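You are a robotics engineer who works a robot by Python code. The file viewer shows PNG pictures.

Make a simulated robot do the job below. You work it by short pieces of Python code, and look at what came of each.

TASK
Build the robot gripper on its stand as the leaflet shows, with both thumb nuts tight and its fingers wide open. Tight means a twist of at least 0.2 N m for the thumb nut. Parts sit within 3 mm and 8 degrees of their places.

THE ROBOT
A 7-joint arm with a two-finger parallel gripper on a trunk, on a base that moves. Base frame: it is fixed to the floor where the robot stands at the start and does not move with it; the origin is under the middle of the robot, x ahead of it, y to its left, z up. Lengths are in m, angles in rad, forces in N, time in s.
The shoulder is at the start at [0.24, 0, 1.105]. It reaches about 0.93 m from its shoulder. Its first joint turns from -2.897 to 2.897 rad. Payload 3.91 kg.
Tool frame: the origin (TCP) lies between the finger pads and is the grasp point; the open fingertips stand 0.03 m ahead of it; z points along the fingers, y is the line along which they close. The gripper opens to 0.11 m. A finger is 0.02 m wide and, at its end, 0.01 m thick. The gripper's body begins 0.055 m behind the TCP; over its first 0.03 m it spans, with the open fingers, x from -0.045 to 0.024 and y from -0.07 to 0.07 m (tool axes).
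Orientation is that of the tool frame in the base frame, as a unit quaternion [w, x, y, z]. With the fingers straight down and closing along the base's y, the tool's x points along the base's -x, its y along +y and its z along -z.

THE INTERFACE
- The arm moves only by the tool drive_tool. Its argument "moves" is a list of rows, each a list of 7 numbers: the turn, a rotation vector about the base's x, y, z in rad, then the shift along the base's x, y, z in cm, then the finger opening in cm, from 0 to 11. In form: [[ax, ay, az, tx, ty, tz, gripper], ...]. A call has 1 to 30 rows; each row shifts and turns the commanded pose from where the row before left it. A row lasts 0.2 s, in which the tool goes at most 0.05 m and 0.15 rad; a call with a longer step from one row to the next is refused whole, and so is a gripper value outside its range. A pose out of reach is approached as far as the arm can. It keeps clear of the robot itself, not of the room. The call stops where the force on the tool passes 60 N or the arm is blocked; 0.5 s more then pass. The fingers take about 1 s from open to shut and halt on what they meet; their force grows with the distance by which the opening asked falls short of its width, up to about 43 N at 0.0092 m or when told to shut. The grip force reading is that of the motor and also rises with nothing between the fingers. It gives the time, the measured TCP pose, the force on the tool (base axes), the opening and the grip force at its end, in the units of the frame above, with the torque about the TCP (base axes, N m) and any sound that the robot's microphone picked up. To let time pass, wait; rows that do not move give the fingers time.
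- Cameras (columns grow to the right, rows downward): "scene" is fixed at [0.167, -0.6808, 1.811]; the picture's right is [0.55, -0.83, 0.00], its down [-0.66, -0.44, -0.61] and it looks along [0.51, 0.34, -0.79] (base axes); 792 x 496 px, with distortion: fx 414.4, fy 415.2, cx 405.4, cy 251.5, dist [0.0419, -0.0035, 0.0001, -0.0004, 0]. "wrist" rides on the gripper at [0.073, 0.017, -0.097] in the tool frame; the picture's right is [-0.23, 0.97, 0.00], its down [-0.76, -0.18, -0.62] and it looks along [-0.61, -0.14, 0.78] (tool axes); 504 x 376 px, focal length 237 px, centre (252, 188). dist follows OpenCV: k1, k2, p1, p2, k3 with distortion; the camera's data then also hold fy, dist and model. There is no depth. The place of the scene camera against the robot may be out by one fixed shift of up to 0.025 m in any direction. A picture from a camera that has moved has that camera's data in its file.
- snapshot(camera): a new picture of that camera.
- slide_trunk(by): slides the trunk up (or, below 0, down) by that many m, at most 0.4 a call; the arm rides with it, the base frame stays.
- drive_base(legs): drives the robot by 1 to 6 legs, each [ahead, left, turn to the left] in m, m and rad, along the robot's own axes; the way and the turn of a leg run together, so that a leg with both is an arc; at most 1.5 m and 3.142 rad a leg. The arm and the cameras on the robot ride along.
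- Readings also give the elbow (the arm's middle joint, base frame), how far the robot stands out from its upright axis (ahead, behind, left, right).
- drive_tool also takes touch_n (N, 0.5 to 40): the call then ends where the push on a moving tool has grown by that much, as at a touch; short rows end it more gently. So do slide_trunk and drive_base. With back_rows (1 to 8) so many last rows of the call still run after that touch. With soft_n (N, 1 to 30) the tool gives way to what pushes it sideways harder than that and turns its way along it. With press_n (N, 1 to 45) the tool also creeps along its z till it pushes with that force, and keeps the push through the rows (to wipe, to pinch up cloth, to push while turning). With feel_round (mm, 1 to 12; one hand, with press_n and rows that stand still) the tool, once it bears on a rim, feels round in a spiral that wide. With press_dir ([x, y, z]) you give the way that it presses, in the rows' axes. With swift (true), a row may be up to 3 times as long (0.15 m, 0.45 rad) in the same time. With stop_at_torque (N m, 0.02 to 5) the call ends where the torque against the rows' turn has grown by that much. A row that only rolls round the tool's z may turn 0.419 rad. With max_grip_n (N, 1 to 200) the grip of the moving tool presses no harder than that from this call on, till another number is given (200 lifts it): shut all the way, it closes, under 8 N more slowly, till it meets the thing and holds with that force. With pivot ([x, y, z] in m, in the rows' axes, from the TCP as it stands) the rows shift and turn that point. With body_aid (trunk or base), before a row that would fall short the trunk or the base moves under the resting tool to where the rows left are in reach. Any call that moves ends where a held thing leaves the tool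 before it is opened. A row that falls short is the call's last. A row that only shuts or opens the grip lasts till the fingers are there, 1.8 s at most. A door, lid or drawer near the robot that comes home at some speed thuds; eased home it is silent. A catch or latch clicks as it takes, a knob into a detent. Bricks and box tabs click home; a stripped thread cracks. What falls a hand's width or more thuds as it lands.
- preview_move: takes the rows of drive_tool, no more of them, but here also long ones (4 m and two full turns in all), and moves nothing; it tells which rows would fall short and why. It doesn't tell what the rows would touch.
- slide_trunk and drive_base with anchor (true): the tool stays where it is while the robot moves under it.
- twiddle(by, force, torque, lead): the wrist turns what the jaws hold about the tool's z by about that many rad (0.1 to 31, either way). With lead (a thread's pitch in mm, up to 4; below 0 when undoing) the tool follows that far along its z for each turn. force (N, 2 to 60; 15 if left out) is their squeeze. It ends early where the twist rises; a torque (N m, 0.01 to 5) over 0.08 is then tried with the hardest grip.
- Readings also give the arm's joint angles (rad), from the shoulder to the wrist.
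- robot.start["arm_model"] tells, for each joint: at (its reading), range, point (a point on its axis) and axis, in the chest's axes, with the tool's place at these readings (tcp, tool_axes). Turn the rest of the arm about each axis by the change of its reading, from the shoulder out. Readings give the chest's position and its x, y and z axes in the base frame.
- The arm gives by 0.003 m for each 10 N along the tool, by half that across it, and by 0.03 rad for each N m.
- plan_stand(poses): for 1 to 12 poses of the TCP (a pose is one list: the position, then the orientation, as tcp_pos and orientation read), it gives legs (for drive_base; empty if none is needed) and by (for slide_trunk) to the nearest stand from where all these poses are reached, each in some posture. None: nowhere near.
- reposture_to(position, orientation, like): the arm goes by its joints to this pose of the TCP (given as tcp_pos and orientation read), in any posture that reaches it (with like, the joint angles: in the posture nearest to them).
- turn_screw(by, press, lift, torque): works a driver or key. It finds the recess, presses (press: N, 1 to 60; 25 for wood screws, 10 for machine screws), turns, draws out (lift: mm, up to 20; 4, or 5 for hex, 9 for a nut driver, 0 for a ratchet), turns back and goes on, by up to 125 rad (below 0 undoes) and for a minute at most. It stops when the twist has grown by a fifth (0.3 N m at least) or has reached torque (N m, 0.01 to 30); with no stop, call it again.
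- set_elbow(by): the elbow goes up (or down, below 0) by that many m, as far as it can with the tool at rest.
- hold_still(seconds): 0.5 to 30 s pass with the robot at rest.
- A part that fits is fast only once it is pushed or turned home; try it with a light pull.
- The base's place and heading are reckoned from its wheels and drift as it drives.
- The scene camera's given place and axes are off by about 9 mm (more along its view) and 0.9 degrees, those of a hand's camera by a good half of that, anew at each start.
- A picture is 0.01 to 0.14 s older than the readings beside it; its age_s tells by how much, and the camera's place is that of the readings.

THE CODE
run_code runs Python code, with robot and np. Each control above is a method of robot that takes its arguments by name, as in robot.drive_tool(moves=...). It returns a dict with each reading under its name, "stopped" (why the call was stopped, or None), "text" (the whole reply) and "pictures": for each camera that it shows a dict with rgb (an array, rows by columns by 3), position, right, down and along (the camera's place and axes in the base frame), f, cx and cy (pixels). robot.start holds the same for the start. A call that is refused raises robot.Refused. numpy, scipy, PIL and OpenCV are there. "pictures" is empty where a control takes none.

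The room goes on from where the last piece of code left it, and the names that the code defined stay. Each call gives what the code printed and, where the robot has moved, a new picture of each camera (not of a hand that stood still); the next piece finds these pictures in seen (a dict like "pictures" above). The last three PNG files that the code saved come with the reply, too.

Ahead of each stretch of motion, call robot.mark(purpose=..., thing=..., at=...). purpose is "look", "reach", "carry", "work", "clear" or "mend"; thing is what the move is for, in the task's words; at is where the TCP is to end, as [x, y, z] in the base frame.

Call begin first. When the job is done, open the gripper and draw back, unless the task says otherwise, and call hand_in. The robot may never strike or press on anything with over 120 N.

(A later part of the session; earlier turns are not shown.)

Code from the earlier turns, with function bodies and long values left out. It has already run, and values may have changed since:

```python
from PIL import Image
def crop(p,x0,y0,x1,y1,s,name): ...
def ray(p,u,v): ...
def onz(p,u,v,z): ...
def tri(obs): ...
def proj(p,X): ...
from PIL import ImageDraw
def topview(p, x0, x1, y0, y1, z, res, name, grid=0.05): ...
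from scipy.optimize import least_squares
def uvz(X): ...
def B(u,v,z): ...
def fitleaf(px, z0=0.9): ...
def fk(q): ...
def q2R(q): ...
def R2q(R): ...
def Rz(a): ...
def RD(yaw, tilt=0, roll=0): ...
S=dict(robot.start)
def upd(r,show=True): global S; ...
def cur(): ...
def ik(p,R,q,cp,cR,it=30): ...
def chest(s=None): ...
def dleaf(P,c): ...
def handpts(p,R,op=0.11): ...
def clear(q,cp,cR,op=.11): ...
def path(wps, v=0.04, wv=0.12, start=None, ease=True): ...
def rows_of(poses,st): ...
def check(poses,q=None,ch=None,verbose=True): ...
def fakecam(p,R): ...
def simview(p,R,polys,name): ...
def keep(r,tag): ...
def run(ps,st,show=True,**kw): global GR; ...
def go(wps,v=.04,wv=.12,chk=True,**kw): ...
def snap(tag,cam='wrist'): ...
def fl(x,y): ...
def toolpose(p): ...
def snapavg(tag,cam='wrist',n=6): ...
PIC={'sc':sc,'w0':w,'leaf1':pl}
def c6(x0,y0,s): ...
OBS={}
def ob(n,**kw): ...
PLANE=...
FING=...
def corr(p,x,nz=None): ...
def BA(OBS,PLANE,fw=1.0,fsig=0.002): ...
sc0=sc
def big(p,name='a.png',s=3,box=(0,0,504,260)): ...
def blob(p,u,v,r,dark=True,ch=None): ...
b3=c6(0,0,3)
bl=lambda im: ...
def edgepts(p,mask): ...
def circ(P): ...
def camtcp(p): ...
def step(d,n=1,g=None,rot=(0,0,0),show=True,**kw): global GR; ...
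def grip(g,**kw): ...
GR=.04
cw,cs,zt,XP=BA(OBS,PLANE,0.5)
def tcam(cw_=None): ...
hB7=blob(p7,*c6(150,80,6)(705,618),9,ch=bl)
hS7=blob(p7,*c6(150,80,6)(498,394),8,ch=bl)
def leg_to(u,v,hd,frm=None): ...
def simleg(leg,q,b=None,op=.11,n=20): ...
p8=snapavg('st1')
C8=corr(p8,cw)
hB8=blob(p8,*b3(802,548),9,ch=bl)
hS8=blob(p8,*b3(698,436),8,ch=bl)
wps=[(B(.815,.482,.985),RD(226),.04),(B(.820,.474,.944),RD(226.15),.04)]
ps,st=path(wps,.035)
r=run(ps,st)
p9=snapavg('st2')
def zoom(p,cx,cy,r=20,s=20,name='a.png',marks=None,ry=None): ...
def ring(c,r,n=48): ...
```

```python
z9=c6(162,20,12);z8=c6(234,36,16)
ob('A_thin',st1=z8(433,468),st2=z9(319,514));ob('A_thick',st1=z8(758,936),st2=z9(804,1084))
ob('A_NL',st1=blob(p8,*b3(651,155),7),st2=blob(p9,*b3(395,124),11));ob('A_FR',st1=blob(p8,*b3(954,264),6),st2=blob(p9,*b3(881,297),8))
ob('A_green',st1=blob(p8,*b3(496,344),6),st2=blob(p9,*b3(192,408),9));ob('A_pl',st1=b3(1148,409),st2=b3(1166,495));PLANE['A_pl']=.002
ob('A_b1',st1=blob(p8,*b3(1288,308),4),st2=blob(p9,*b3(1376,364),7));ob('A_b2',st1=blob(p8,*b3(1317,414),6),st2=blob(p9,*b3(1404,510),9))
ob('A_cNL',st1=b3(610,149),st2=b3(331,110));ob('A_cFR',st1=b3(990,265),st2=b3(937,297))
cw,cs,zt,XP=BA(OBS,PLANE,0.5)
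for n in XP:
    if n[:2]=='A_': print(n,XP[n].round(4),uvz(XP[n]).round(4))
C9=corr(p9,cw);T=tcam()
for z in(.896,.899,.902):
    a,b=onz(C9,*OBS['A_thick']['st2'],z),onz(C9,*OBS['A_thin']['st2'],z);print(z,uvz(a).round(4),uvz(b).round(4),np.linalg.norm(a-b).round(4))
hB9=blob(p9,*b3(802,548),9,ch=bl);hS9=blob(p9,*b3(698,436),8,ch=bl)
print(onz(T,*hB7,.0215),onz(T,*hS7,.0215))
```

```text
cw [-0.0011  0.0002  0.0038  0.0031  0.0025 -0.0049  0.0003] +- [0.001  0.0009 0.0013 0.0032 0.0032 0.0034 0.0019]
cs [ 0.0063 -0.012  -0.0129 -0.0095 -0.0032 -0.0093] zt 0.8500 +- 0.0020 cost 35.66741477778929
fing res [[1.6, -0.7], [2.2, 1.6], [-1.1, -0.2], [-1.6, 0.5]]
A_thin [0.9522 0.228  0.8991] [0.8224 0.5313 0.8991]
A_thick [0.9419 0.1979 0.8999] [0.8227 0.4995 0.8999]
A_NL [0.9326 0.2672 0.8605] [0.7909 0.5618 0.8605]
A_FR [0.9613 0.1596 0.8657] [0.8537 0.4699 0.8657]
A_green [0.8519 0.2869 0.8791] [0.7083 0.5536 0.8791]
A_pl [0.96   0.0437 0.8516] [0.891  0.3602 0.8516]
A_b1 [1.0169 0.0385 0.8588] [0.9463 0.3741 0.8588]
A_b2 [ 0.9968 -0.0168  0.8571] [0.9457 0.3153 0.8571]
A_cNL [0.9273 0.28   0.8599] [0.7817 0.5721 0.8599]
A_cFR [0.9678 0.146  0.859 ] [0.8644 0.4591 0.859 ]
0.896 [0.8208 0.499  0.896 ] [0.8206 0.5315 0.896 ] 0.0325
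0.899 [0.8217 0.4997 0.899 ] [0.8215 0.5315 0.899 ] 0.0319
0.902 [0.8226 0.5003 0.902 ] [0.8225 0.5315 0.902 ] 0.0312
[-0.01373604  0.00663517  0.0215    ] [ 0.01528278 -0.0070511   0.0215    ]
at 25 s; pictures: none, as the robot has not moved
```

```python
def sync(p):
    # take the pose that the camera data imply as the current one
    t,R=camtcp(p);S['tcp_pos']=t;S['orientation']=R2q(R)
def goto_from(p,wps,v=.03,**kw):
    t,R=camtcp(p);ps,st=path(wps,v,kw.pop('wv',.12),start=(t,R,GR));check(ps);return run(ps,st,**kw)
a,b=onz(C9,*OBS['A_thick']['st2'],.899),onz(C9,*OBS['A_thin']['st2'],.899)
ST=(a+b)/2;STh=np.degrees(np.arctan2(*(b-a)[1::-1]));print(ST,STh)
dc=(onz(T,*hB7,.0215)+onz(T,*hS7,.0215))/2
Rp=RD(STh-205.25+360);pt=ST-Rp@dc;pt[2]=.935
robot.mark(purpose='carry',thing='blue disc',at=[float(pt[0]),float(pt[1]),.914])
NL9=onz(C9,*OBS['A_NL']['st2'],.862);FR9=onz(C9,*OBS['A_FR']['st2'],.862)
r=goto_from(p9,[(pt+[0,-.008,.006],Rp,.04),(pt,Rp,.04)],v=.02)
p10=snapavg('st3');big(p10);C10=corr(p10,cw)
print(camtcp(p10)[0]-pt, proj(C10,[NL9,FR9]))
```

```text
[0.94623795 0.21341288 0.899     ] 70.89484206337103
4 rows; clear {'upper': (0.221, 'chuck'), 'fore': (0.066, 'chuck'), 'wrist': (0.066, 'chuck'), 'hand': (0.063, 'chuck')} ikerr 0.0001 lim 0.05 q [-1.46  1.85  1.53  2.5   1.37  1.37 -2.16] elbow uv [0.61 0.8  1.2 ]
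tcp [0.9474 0.2136 0.9347] uv [0.8227 0.5162 0.9347] F [0.4, 0.5, -0.7] M [0.01, -0.01, 0.01] w 0.0569 gf 42.6 stop None t 26.7
[-0.00029435  0.00071884  0.00110448] [[176.60715236 103.17914759]
 [318.51362772 148.02392109]]
at 27 s; pictures: scene, wrist, a.png
```

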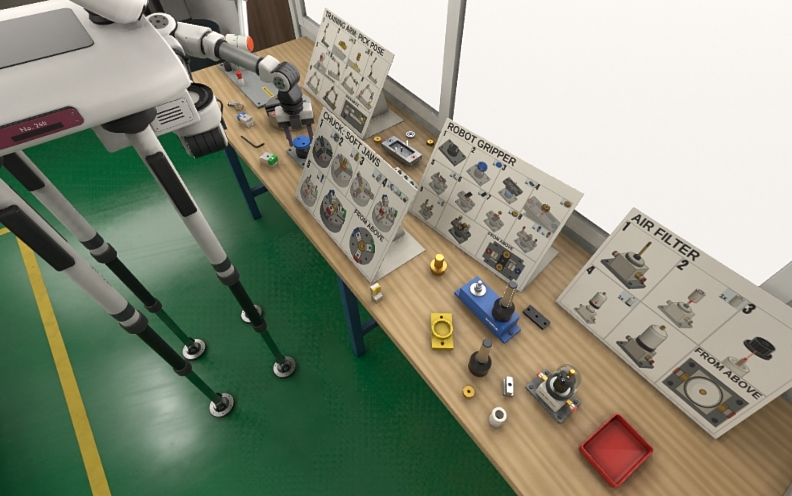

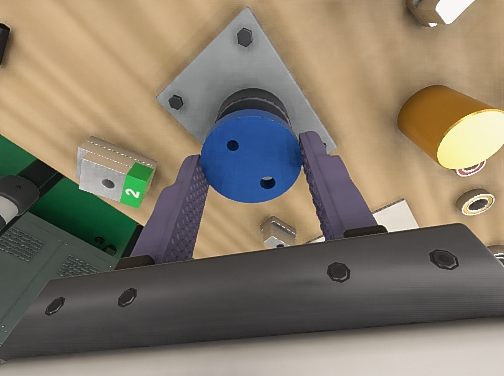

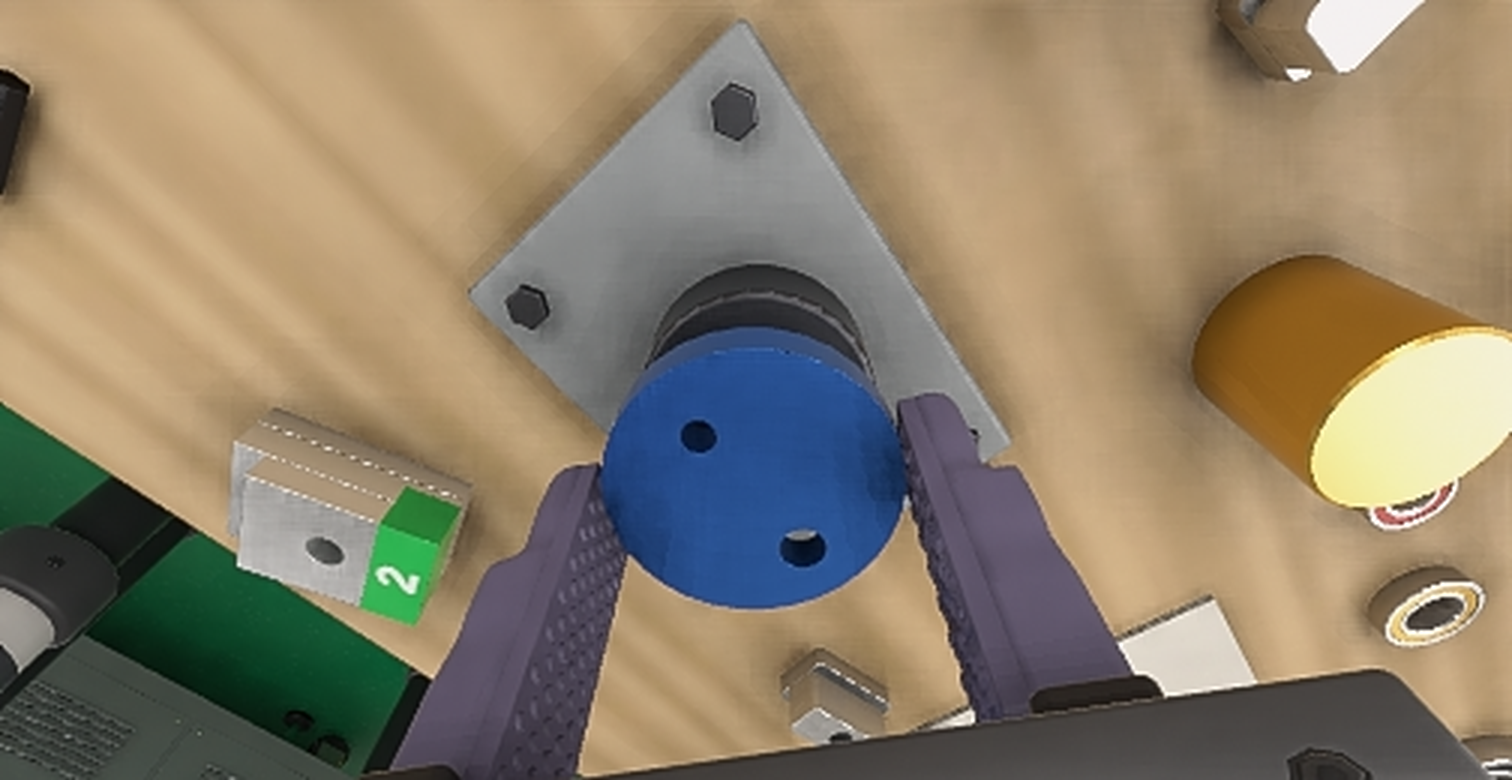

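```python
ob('A_NL',st3=blob(p10,*b3(528,307),10));ob('A_cNL',st3=b3(467,293));ob('A_cFR',st3=b3(1014,441));ob('A_green',st3=blob(p10,*b3(324,550),9));ob('A_pl',st3=b3(1212,595))
ob('A_FL',st3=blob(p10,*b3(734,112),12),st1=b3(801,11));ob('A_b2',st3=blob(p10,*b3(1434,612),8))
def BA(OBS,PLANE,fw=1.0,fsig=0.002,extra=None):
    global NZ
    names=list(OBS);tags=sorted({t for o in OBS.values() for t in o if t!='sc'})
    X0=np.array([XP[n] if n in XP else onz(PIC[list(OBS[n])[-1]],*list(OBS[n].values())[-1],0.88) for n in names])
    def un(x): return x[:7],x[7:13],x[13],x[14:14+6*len(tags)].reshape(-1,6),x[14+6*len(tags):].reshape(-1,3)
    II={t:[i for i,n in enumerate(names) if t in OBS[n]] for t in tags+['sc']}
    UV={t:np.array([OBS[names[i]][t] for i in II[t]]) for t in II}
    def res(x):
        cw,cs,zt,nz,X=un(x);C={t:corr(PIC[t],cw,nz[i]) for i,t in enumerate(tags)};C['sc']=corr(sc0,cs)
        r=[(proj(C[t],X[II[t]])-UV[t]).ravel()/.4 for t in C if II[t]]
        r.append([(X[i,2]-zt-PLANE[n])/.002 for i,n in enumerate(names) if n in PLANE])
        cf=corr(fakecam(np.zeros(3),np.eye(3)),cw)
        r.append((proj(cf,[a for a,b in FING])-np.array([b for a,b in FING])).ravel()*fw)
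        r+= [[(zt-.8497)/.001],cw[:3]/.004,cw[3:6]/.007,[cw[6]/fsig],cs[:3]/.015,cs[3:]/.012,(nz[:,:3]/.0006).ravel(),(nz[:,3:]/.0015).ravel()]
        return np.concatenate(r)
    s=least_squares(res,np.r_[cw,cs,.85,np.zeros(6*len(tags)),X0.ravel()],loss='soft_l1',f_scale=2,x_scale='jac',max_nfev=40)
    cw_,cs_,zt_,nz,X=un(s.x);sd_=np.sqrt(np.diag(np.linalg.inv(s.jac.T@s.jac)));NZ=dict(zip(tags,nz))
    print('cw',cw_.round(4),'+-',sd_[:7].round(4),'zt %.4f'%zt_,'cost %.1f'%s.cost,len(s.fun)-len(s.x))
    return cw_,cs_,zt_,dict(zip(names,X))
cw,cs,zt,XP=BA(OBS,PLANE,0.5)
for t in('st1','st2','st3'): print(t,NZ[t].round(4))
for n in XP:
    if n[:2]=='A_': print(n,uvz(XP[n]).round(4))
def intool(tag,X):
    # world point of the fit -> tool frame at that picture
    C=corr(PIC[tag],cw,NZ.get(tag));T=tcam();M=np.array([C['right'],C['down'],C['along']]);Mt=np.array([T['right'],T['down'],T['along']])
    return T['position']+Mt.T@(M@(X-C['position']))
T=tcam()
print(intool('st3',XP['A_thick']).round(4),onz(T,*hB7,.0215).round(4));print(intool('st3',XP['A_thin']).round(4),onz(T,*hS7,.0215).round(4))
```

```text
cw [-0.0011  0.0003  0.0037  0.0034  0.0029 -0.0051  0.0004] +- [0.0009 0.0008 0.001  0.0027 0.0027 0.0029 0.0019] zt 0.8498 cost 55.5 113
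st1 [-0.0005  0.0005 -0.0002  0.0016  0.0006 -0.0004]
st2 [ 0.001   0.      0.0009 -0.0004 -0.0005  0.0007]
st3 [-0.0003 -0.0006 -0.0006 -0.0006  0.0001 -0.0005]
A_thin [0.8227 0.5319 0.9001]
A_thick [0.8231 0.5002 0.9008]
A_NL [0.7917 0.5622 0.8629]
A_FR [0.8539 0.4705 0.8663]
A_green [0.7095 0.554  0.8809]
A_pl [0.8916 0.3601 0.8511]
A_b1 [0.946  0.3761 0.8608]
A_b2 [0.9447 0.3192 0.8604]
A_cNL [0.7819 0.5728 0.8605]
A_cFR [0.8648 0.4607 0.862 ]
A_FL [0.8532 0.5626 0.8637]
[-0.0122  0.008   0.0348] [-0.0136  0.0067  0.0215]
[ 0.0164 -0.0057  0.0354] [ 0.0154 -0.007   0.0215]
at 27 s; pictures: none, as the robot has not moved
```

```python
_,Rn=camtcp(p10);d=Rn@np.array([.0012,.0013,0]);d[2]=0
rows=[[0,0,0,d[0]*100,d[1]*100,0,4.0],[0,0,0,0,0,0,4.0]]+[[0,0,0,0,0,-.12,4.0]]*24
r=upd(robot.drive_tool(moves=rows,touch_n=7));print(r['text'])
p11=snapavg('st4');big(p11,'a.png',6,(150,40,360,230));print(camtcp(p11)[0])
```

```text
tcp [0.9497 0.2138 0.9307] uv [0.8248 0.5171 0.9307] F [-2.2, -0.6, 0.8] M [0.02, 0.07, 0.01] w 0.0569 gf 42.9 stop stopped in row 10: the force on the tool changed by as much as was asked; the commanded pose now lies on the row's line, as far along as the tool got t 29.1
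clock: 29.1
tcp_pos: [0.9497, 0.2138, 0.9307]
orientation: [0.003, 0.922, 0.387, 0.0]
wrist_force: [-2.2, -0.6, 0.8]
moment: [0.02, 0.07, 0.01]
grip_width: 0.0569
grip_force: 42.9
joint angles: [-1.464, 1.845, 1.546, 2.496, 1.384, 1.361, -2.154]
elbow: [0.8396, 0.5522, 1.2009]
joints allow a turn about the tool's z of: [5.061, -0.873]
trunk travel left (down, up): [-0.618, 0.064]
robot x, y, heading: [0.4313, 0.3366, -0.343]
stands out: [0.599, 0.34, 0.414, 0.34]
chest position: [0.564, 0.2894, 1.1033]
chest axes: [[0.9426, -0.334, 0.0002], [0.334, 0.9426, 0.0002], [-0.0002, -0.0001, 1.0]]
stopped in row 10: the force on the tool changed by as much as was asked; the commanded pose now lies on the row's line, as far along as the tool got
[0.94779629 0.21317275 0.92869839]
at 29 s; pictures: scene, wrist, a.png
```

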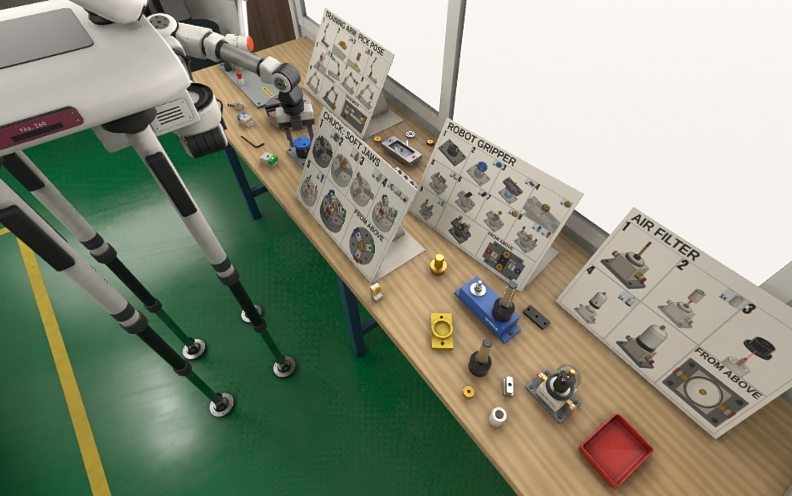

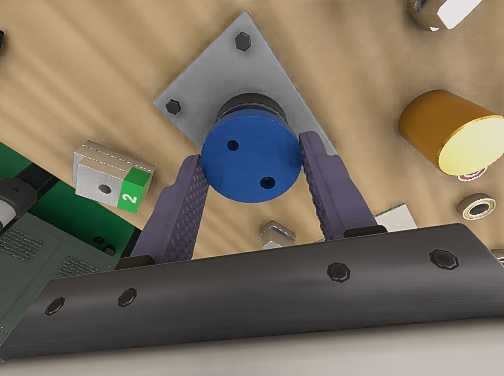

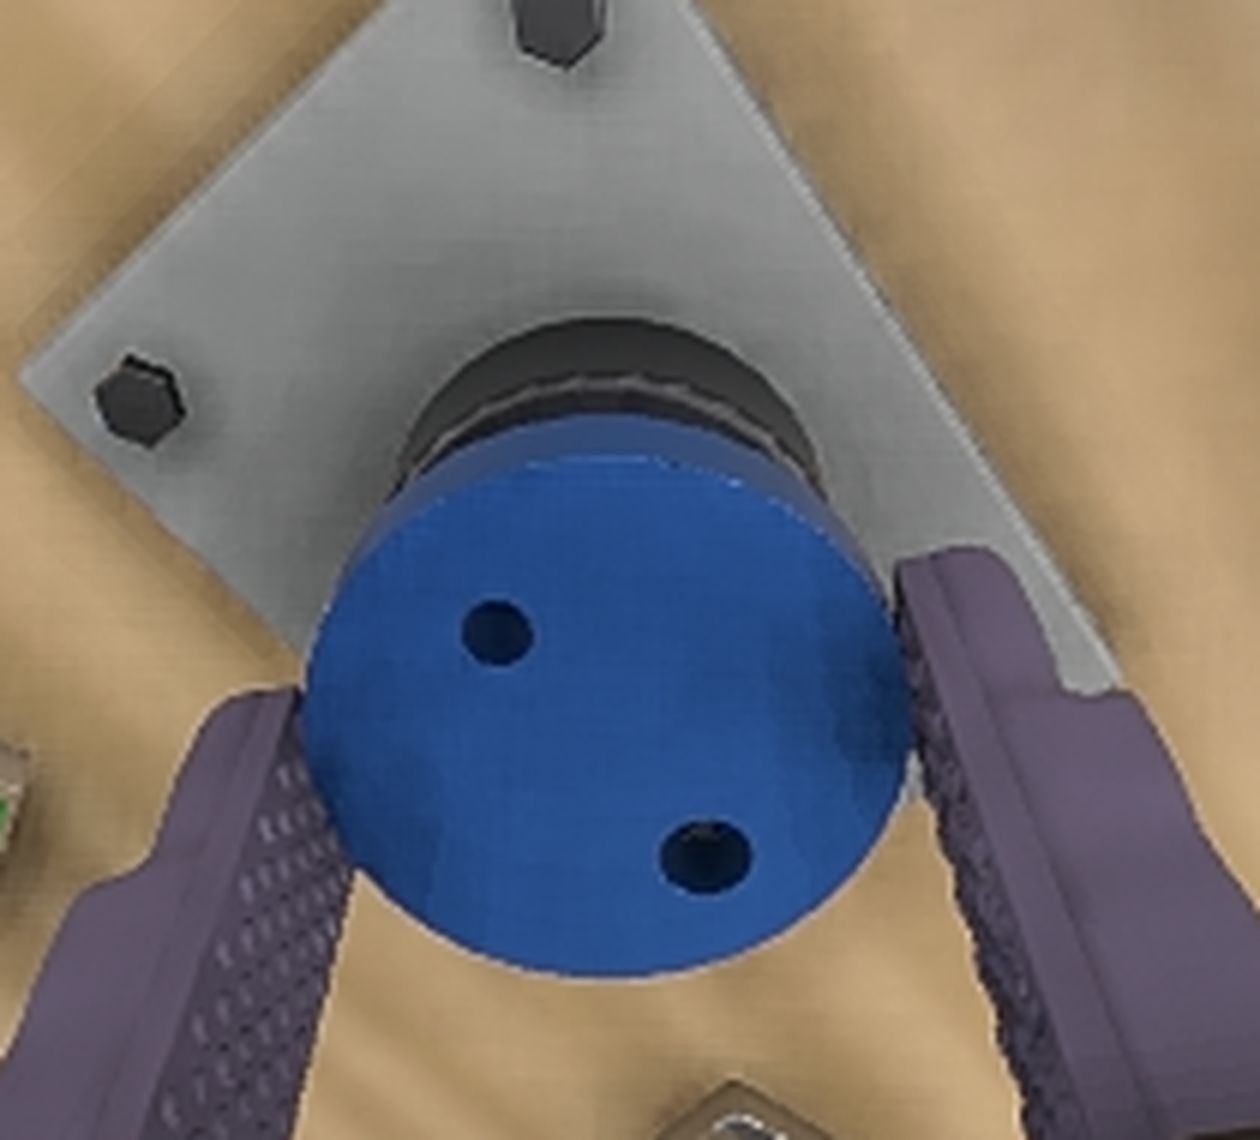

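```python
ob('A_NL',st4=blob(p11,173,106.5,10));ob('A_FL',st4=blob(p11,243,41,12));ob('A_green',st4=blob(p11,105,189,9));ob('A_cNL',st4=c6(150,40,6)(18,375))
cw,cs,zt,XP=BA(OBS,PLANE,0.5);T=tcam()
print(intool('st4',XP['A_thick']).round(4),onz(T,*hB7,.0215).round(4));print(intool('st4',XP['A_thin']).round(4),onz(T,*hS7,.0215).round(4))
robot.mark(purpose='work',thing='blue disc',at=[.947,.213,.914])
rows=[[0,0,0,-.07,-.02,0,4.0]]+[[0,0,0,0,0,0,4.0]]*9
r=upd(robot.drive_tool(moves=rows,press_n=12));print(r['text'])
p12=snapavg('st5');big(p12,'a.png',6,(150,40,360,230));print(camtcp(p12)[0])
```

```text
cw [-0.001   0.0003  0.0036  0.0032  0.0028 -0.0051  0.0003] +- [0.0009 0.0008 0.001  0.0027 0.0027 0.003  0.0019] zt 0.8497 cost 57.7 121
[-0.0141  0.0067  0.0299] [-0.0137  0.0067  0.0215]
[ 0.0147 -0.007   0.0305] [ 0.0154 -0.007   0.0215]
tcp [0.9491 0.2137 0.9111] uv [0.8242 0.5168 0.9111] F [-2.3, -1.7, 10.4] M [0.15, 0.16, 0.0] w 0.0569 gf 42.7 stop None t 31.4
clock: 31.4
tcp_pos: [0.9491, 0.2137, 0.9111]
orientation: [0.001, 0.922, 0.387, 0.0]
wrist_force: [-2.3, -1.7, 10.4]
mean force: [-2.27, -1.87, 1.66]
moment: [0.15, 0.16, 0.0]
grip_width: 0.0569
grip_force: 42.7
joint angles: [-1.443, 1.829, 1.614, 2.499, 1.447, 1.339, -2.171]
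elbow: [0.8466, 0.5493, 1.1946]
joints allow a turn about the tool's z of: [5.061, -0.698]
trunk travel left (down, up): [-0.618, 0.064]
robot x, y, heading: [0.4314, 0.3366, -0.343]
stands out: [0.599, 0.34, 0.414, 0.34]
chest position: [0.5641, 0.2893, 1.1036]
chest axes: [[0.9426, -0.3339, 0.0009], [0.3339, 0.9426, 0.0003], [-0.0009, 0.0, 1.0]]
[0.94874397 0.21350271 0.91181637]
at 31 s; pictures: scene, wrist, a.png
```

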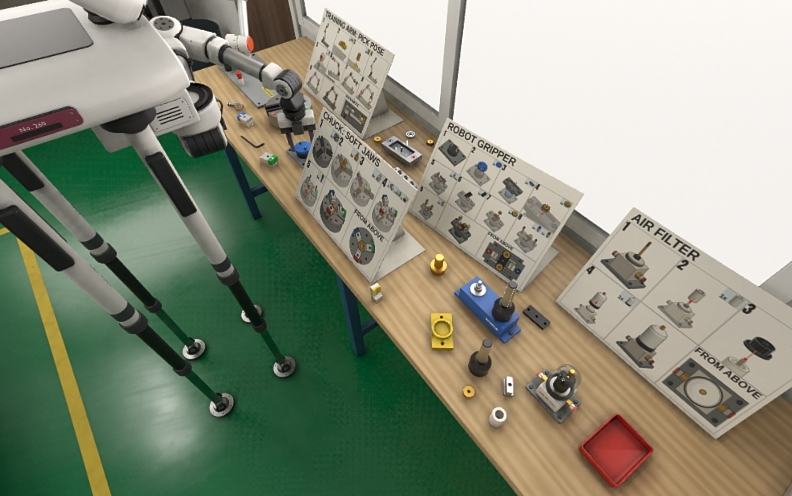

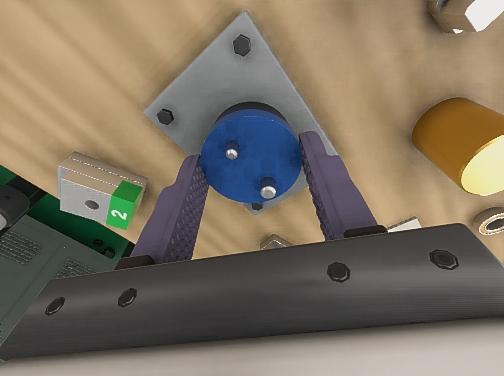

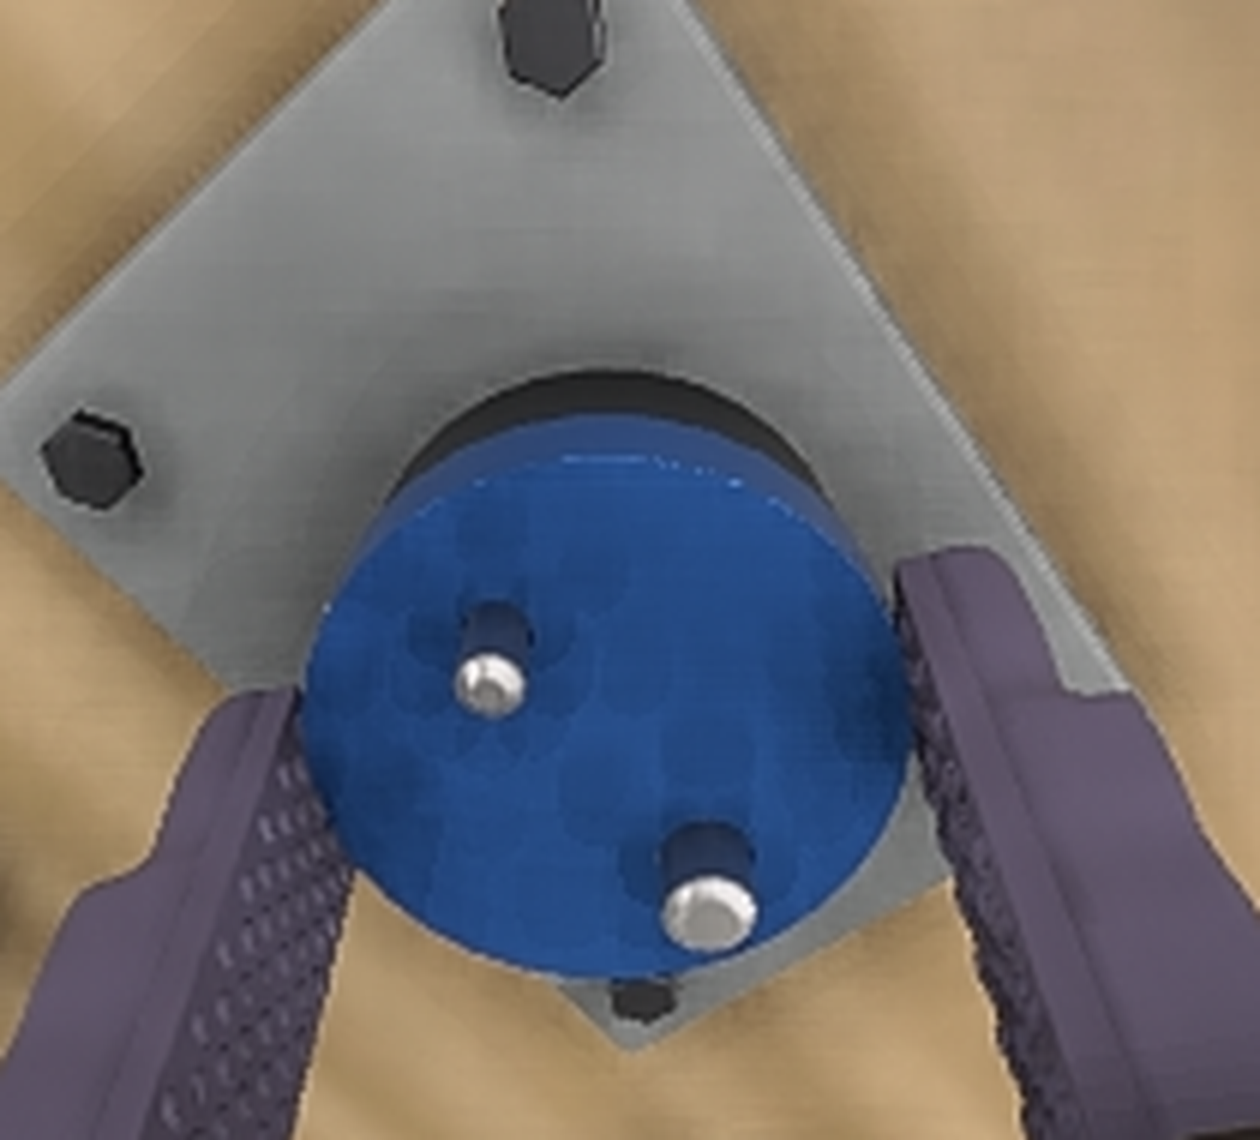

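```python
zb=c6(150,40,6)
ob('A_thin',st5=zb(490,691));ob('A_thick',st5=zb(710,921));ob('A_NL',st5=blob(p12,*zb(91,461),11));ob('A_FL',st5=blob(p12,*zb(551,36),13));ob('A_green',st5=blob(p12,92,205,9))
robot.mark(purpose='clear',thing='blue disc',at=[.949,.214,.97])
r=upd(robot.drive_tool(moves=[[0,0,0,0,0,.2,7.0],[0,0,0,0,0,0,8.0]]));GR=.08
p0,Rc=cur()
pv=B(.975,.47,1.17)
ps,st=path([(p0+[0,0,.05],Rc,.085),(B(.87,.52,1.07),RD(205),.11),(pv,RD(160),.11)],.045,.14);q=check(ps)
robot.mark(purpose='reach',thing='gripper housing',at=list(map(float,B(1.096,.325,.90))))
r=run(ps,st)
p13=snapavg('ov1');big(p13)
```

```text
tcp [0.95   0.2139 0.9082] uv [0.825  0.5173 0.9082] F [0.3, 0.2, 0.2] M [0.01, -0.01, 0.0] w 0.08 gf 0.1 stop None t 32.2
11 rows; clear {'upper': (0.221, 'chuck'), 'fore': (0.099, 'chuck'), 'wrist': (0.105, 'chuck'), 'hand': (0.082, 'chuck')} ikerr 0.0000 lim 0.07 q [-1.    1.96  1.16  1.75  1.09  1.87 -0.89] elbow uv [0.74 0.72 1.25]
tcp [1.0756 0.1197 1.1708] uv [0.9748 0.4702 1.1708] F [-1.0, 0.1, 0.6] M [-0.03, 0.01, 0.02] w 0.1094 gf 0.1 stop None t 34.9
at 35 s; pictures: scene, wrist, a.png
```

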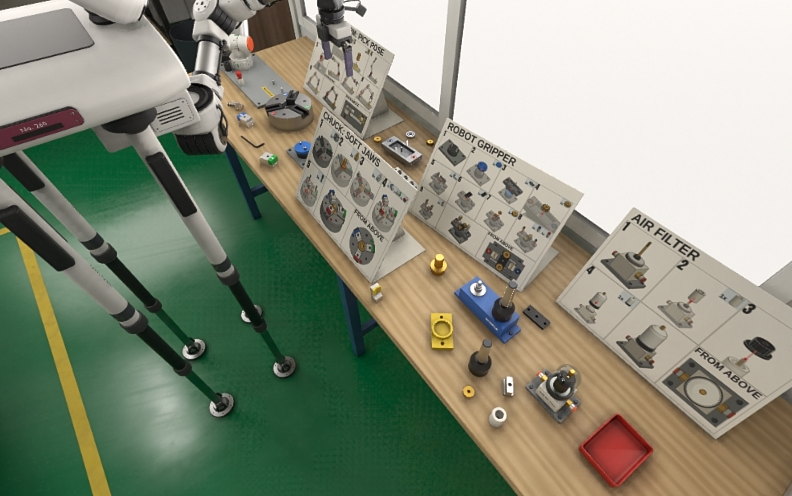

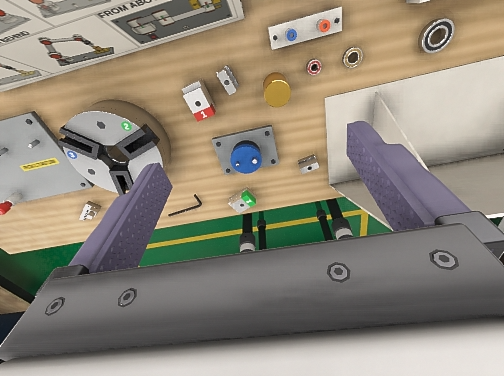

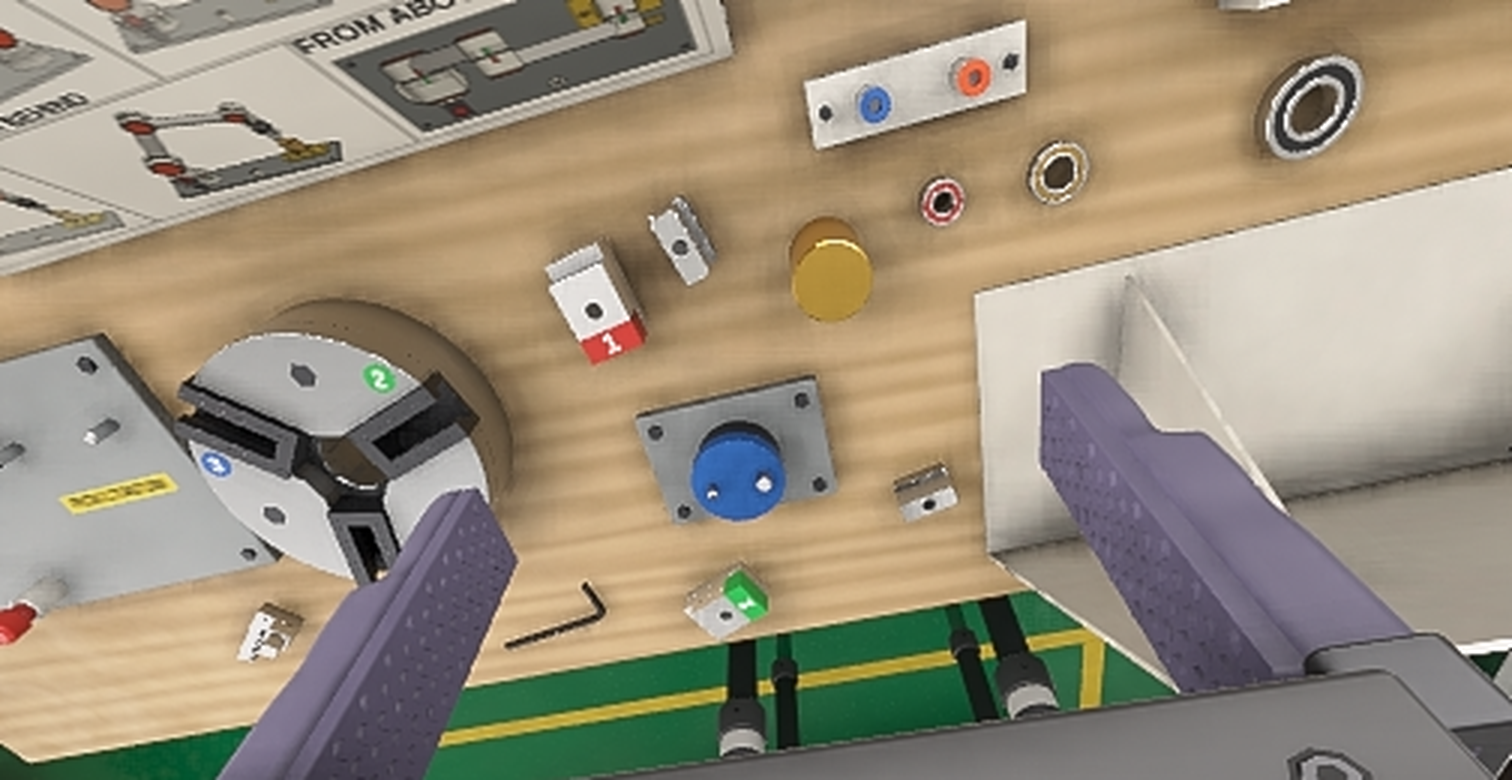

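```python
pv=B(1.10,.345,1.05)
ps,st=path([(B(1.05,.38,1.14),RD(215),.11),(pv,RD(256),.11)],.045,.14);q=check(ps)
ps2,_=path([(B(1.096,.322,.895),RD(257),.09)],start=(pv,RD(256),.11));check(ps2,q)
r=run(ps,st)
p14=snapavg('ov2');big(p14)
zoom(p13,88,211,20,20,'b.png')
```

```text
13 rows; clear {'upper': (0.173, 'chuck'), 'fore': (0.153, 'arm'), 'wrist': (0.115, 'arm'), 'hand': (0.063, 'arm')} ikerr 0.0000 lim 0.07 q [-0.52  2.03  1.72  1.4   1.09  1.52 -2.5 ] elbow uv [0.84 0.59 1.26]
5 rows; clear {'upper': (0.146, 'chuck'), 'fore': (0.099, 'arm'), 'wrist': (0.105, 'arm'), 'hand': (0.043, 'arm')} ikerr 0.0000 lim 0.15 q [-0.46  1.85  1.89  1.49  1.26  1.29 -2.63] elbow uv [0.86 0.59 1.19]
tcp [ 1.1511 -0.0415  1.0485] uv [1.0995 0.3432 1.0485] F [0.5, 0.2, -0.3] M [0.02, 0.0, -0.02] w 0.1094 gf 0.1 stop None t 38.0
zoom b.png c6(68,191,20)
at 38 s; pictures: scene, wrist, a.png, b.png
```

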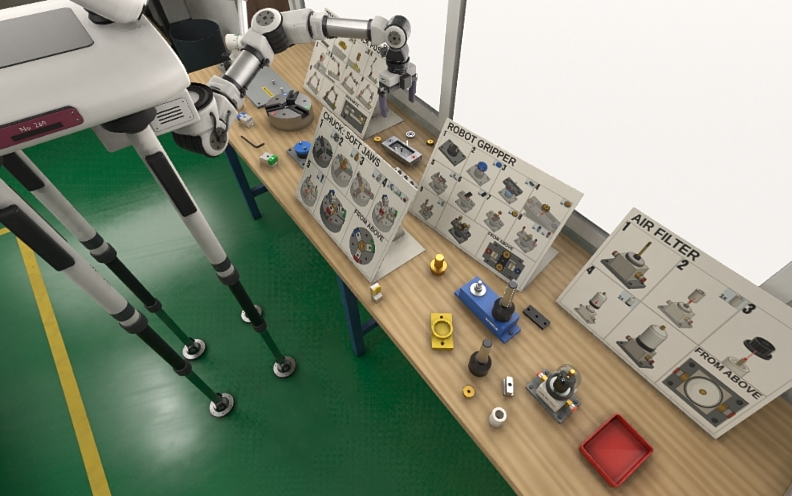

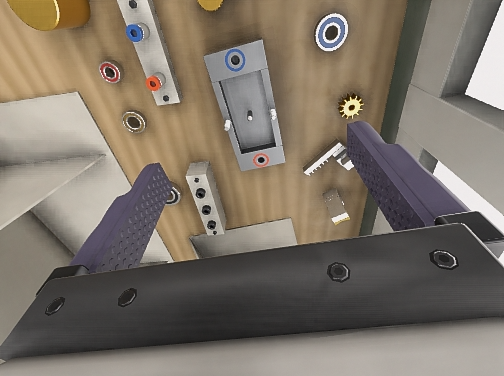

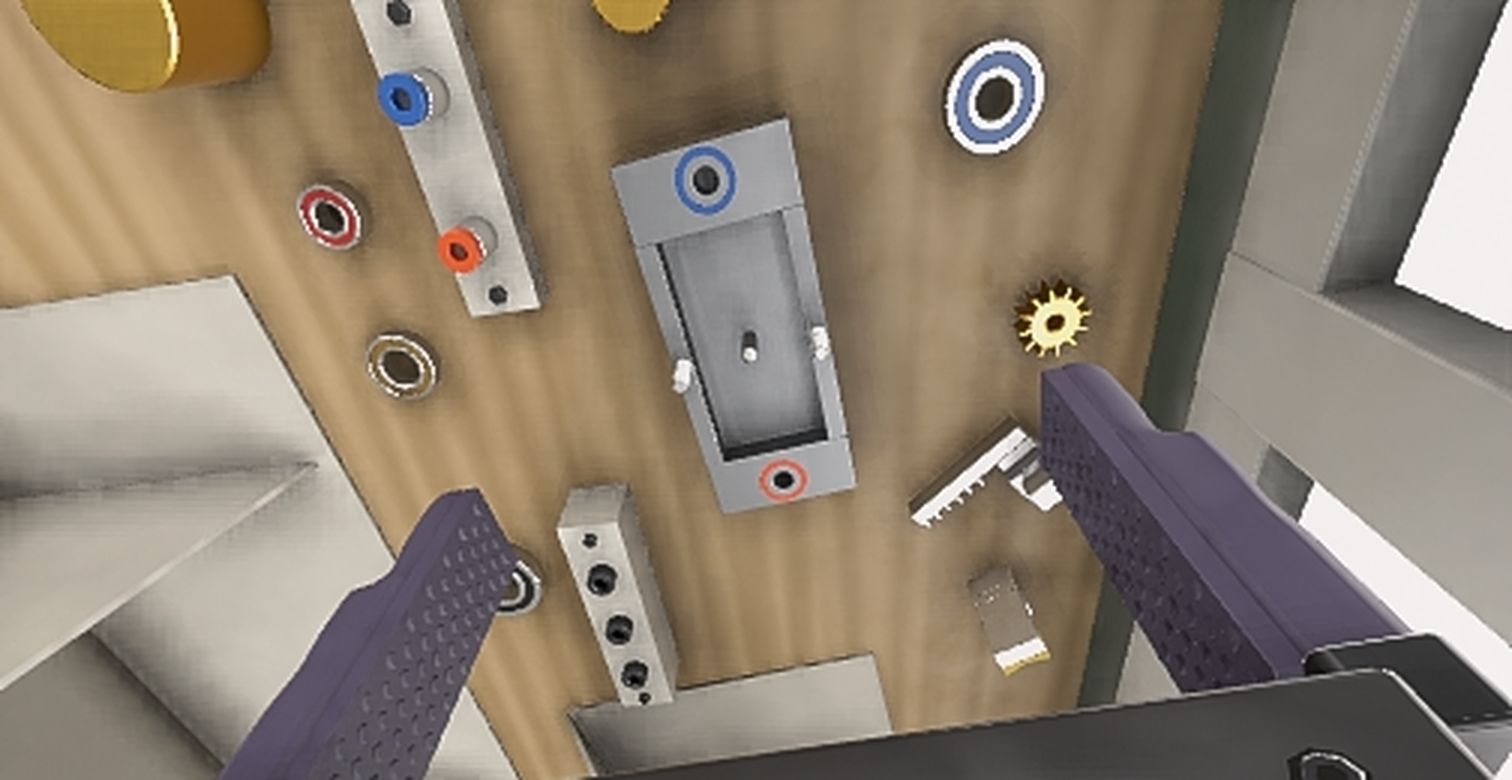

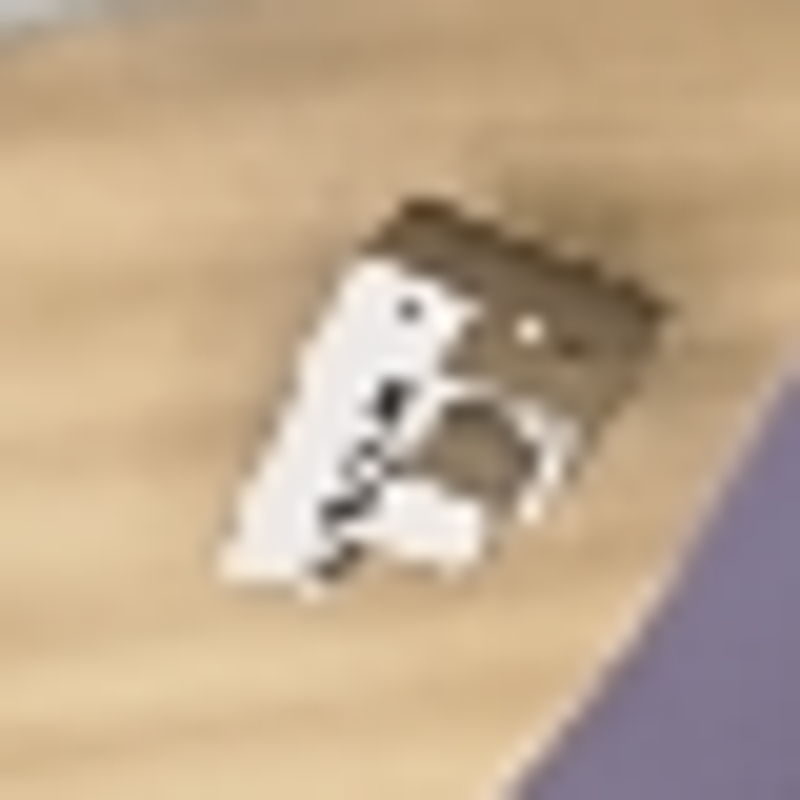

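```python
ob('A_b1',ov1=blob(p13,*b3(942,202),4),ov2=blob(p14,*b3(329,217),5));ob('A_b2',ov1=blob(p13,*b3(1058,173),6),ov2=blob(p14,*b3(402,367),7))
ob('A_pl',ov1=b3(975,295),ov2=b3(233,277));ob('A_hs1',ov1=blob(p13,*b3(1010,62),4),ov2=blob(p14,*b3(497,295),5),st1=blob(p8,*b3(1478,295),6));ob('A_hs2',ov1=blob(p13,*b3(825,113),4),st1=blob(p8,*b3(1440,71),7),ov2=b3(399,12))
ob('A_fblue',ov1=b3(874,105),ov2=b3(403,99));ob('A_fred',ov1=b3(974,77),ov2=b3(459,251))
ob('A_thin',ov1=b3(712,495));ob('A_thick',ov1=b3(764,484));ob('A_NL',ov1=blob(p13,*b3(684,512),4));ob('A_FL',ov1=blob(p13,*b3(655,432),4));ob('A_FR',ov1=blob(p13,*b3(801,400),4));ob('A_green',ov1=blob(p13,*b3(726,615),3))
cw,cs,zt,XP=BA(OBS,PLANE,0.5);T=tcam()
for t in('st3','st5','ov1','ov2'): print(t,NZ[t].round(4))
for n in XP:
    if n[:2]=='A_': print(n,uvz(XP[n]).round(4))
C14=corr(p14,cw)
for n,px,z in[('hblue',blob(p14,*b3(705,180),6),.876),('hred',blob(p14,*b3(783,481),4),.876),('c1',b3(611,168),.876),('c2',b3(788,119),.876),('c3',b3(857,488),.876),('c4',b3(724,515),.876),('gear',b3(1055,323),.861),('rackA',b3(917,520),.861),('rackB',b3(1025,432),.861),('post',b3(1043,497),.885),('fing',b3(990,572),.85),('fingtop',b3(1022,658),.904),('edge',b3(1143,400),.85),('plate',b3(874,655),.852),('plate2',b3(567,712),.852)]:
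    print(n,uvz(onz(C14,*px,z)).round(4))
zoom(p14,335,160,70,9,'a.png')
```

```text
cw [-0.0008  0.0005  0.0035  0.0033  0.0038 -0.0054 -0.    ] +- [0.0007 0.0007 0.001  0.002  0.0022 0.0021 0.0018] zt 0.8499 cost 66.3 163
st3 [ 0.0001 -0.0002 -0.0009 -0.0008 -0.0006 -0.0008]
st5 [-0.0011 -0.0005 -0.0005 -0.0004  0.0005  0.0004]
ov1 [ 0.     -0.0003  0.0001 -0.0005 -0.0002  0.0006]
ov2 [-0.0001  0.0003 -0.      0.0004 -0.     -0.0003]
A_thin [0.8233 0.5323 0.8992]
A_thick [0.8235 0.5003 0.8993]
A_NL [0.7919 0.5629 0.8613]
A_FR [0.8545 0.4694 0.8617]
A_green [0.7091 0.5546 0.8795]
A_pl [0.8921 0.3615 0.8519]
A_b1 [0.9461 0.3778 0.8621]
A_b2 [0.9458 0.3192 0.8597]
A_cNL [0.782  0.5736 0.8589]
A_cFR [0.8655 0.4608 0.8608]
A_FL [0.8537 0.5634 0.8611]
A_hs1 [0.9994 0.3446 0.8669]
A_hs2 [0.9991 0.4305 0.8668]
A_fblue [0.9994 0.4096 0.8869]
A_fred [1.     0.3661 0.8884]
hblue [1.0859 0.3737 0.876 ]
hred [1.0992 0.2543 0.876 ]
c1 [1.0551 0.3816 0.876 ]
c2 [1.115  0.3877 0.876 ]
c3 [1.1308 0.2461 0.876 ]
c4 [1.0704 0.2395 0.876 ]
gear [1.2136 0.3036 0.861 ]
rackA [1.1598 0.2149 0.861 ]
rackB [1.2065 0.256  0.861 ]
post [1.209  0.2371 0.885 ]
fing [1.2002 0.1685 0.85  ]
fingtop [1.2023 0.1589 0.904 ]
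edge [1.2606 0.2591 0.85  ]
plate [1.1374 0.1164 0.852 ]
plate2 [0.9465 0.0905 0.852 ]
zoom a.png c6(265,90,9)
at 38 s; pictures: a.png
```

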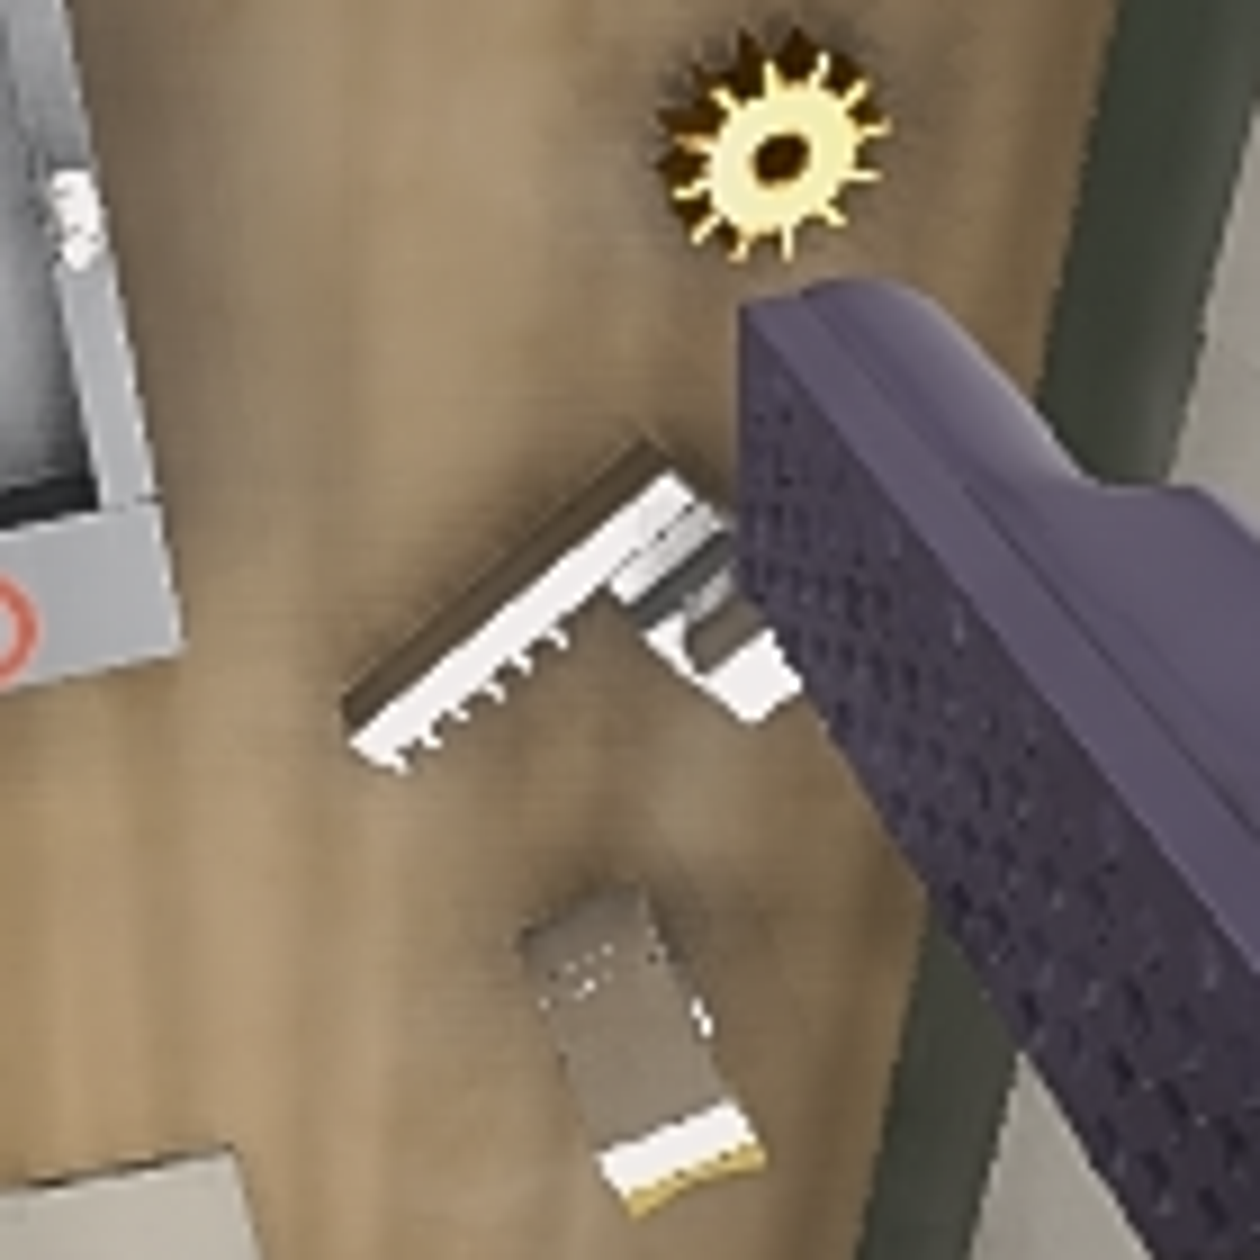

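```python
ob('A_hblue',ov2=blob(p14,*b3(705,180),6));ob('A_hred',ov2=blob(p14,*b3(783,481),4))
for n,px in[('c1',b3(611,168)),('c2',b3(788,119)),('c3',b3(857,488)),('c4',b3(724,515))]: ob('A_h'+n,ov2=px)
a=onz(C14,*OBS['A_hblue']['ov2'],.876);b=onz(C14,*OBS['A_hred']['ov2'],.876)
hc=(a+b)/2;hy=np.degrees(np.arctan2(*(b-a)[1::-1]))%360;print(hc,hy)
r=go([(np.array([hc[0],hc[1]+.004,.99]),RD(hy),.1),(np.array([hc[0],hc[1],.945]),RD(hy),.09)],v=.035)
p15=snapavg('h1');big(p15)
```

```text
[ 1.13481713 -0.06671361  0.876     ] 256.92974311386723
5 rows; clear {'upper': (0.149, 'chuck'), 'fore': (0.105, 'chuck'), 'wrist': (0.121, 'arm'), 'hand': (0.059, 'arm')} ikerr 0.0000 lim 0.25 q [-0.48  1.8   1.71  1.49  1.33  1.46 -2.66] elbow uv [0.86 0.59 1.18]
tcp [ 1.1343 -0.0652  0.945 ] uv [1.0916 0.3153 0.945 ] F [0.8, 0.2, 0.7] M [0.03, 0.01, -0.03] w 0.09 gf 0.0 stop None t 39.4
at 39 s; pictures: scene, wrist, a.png
```

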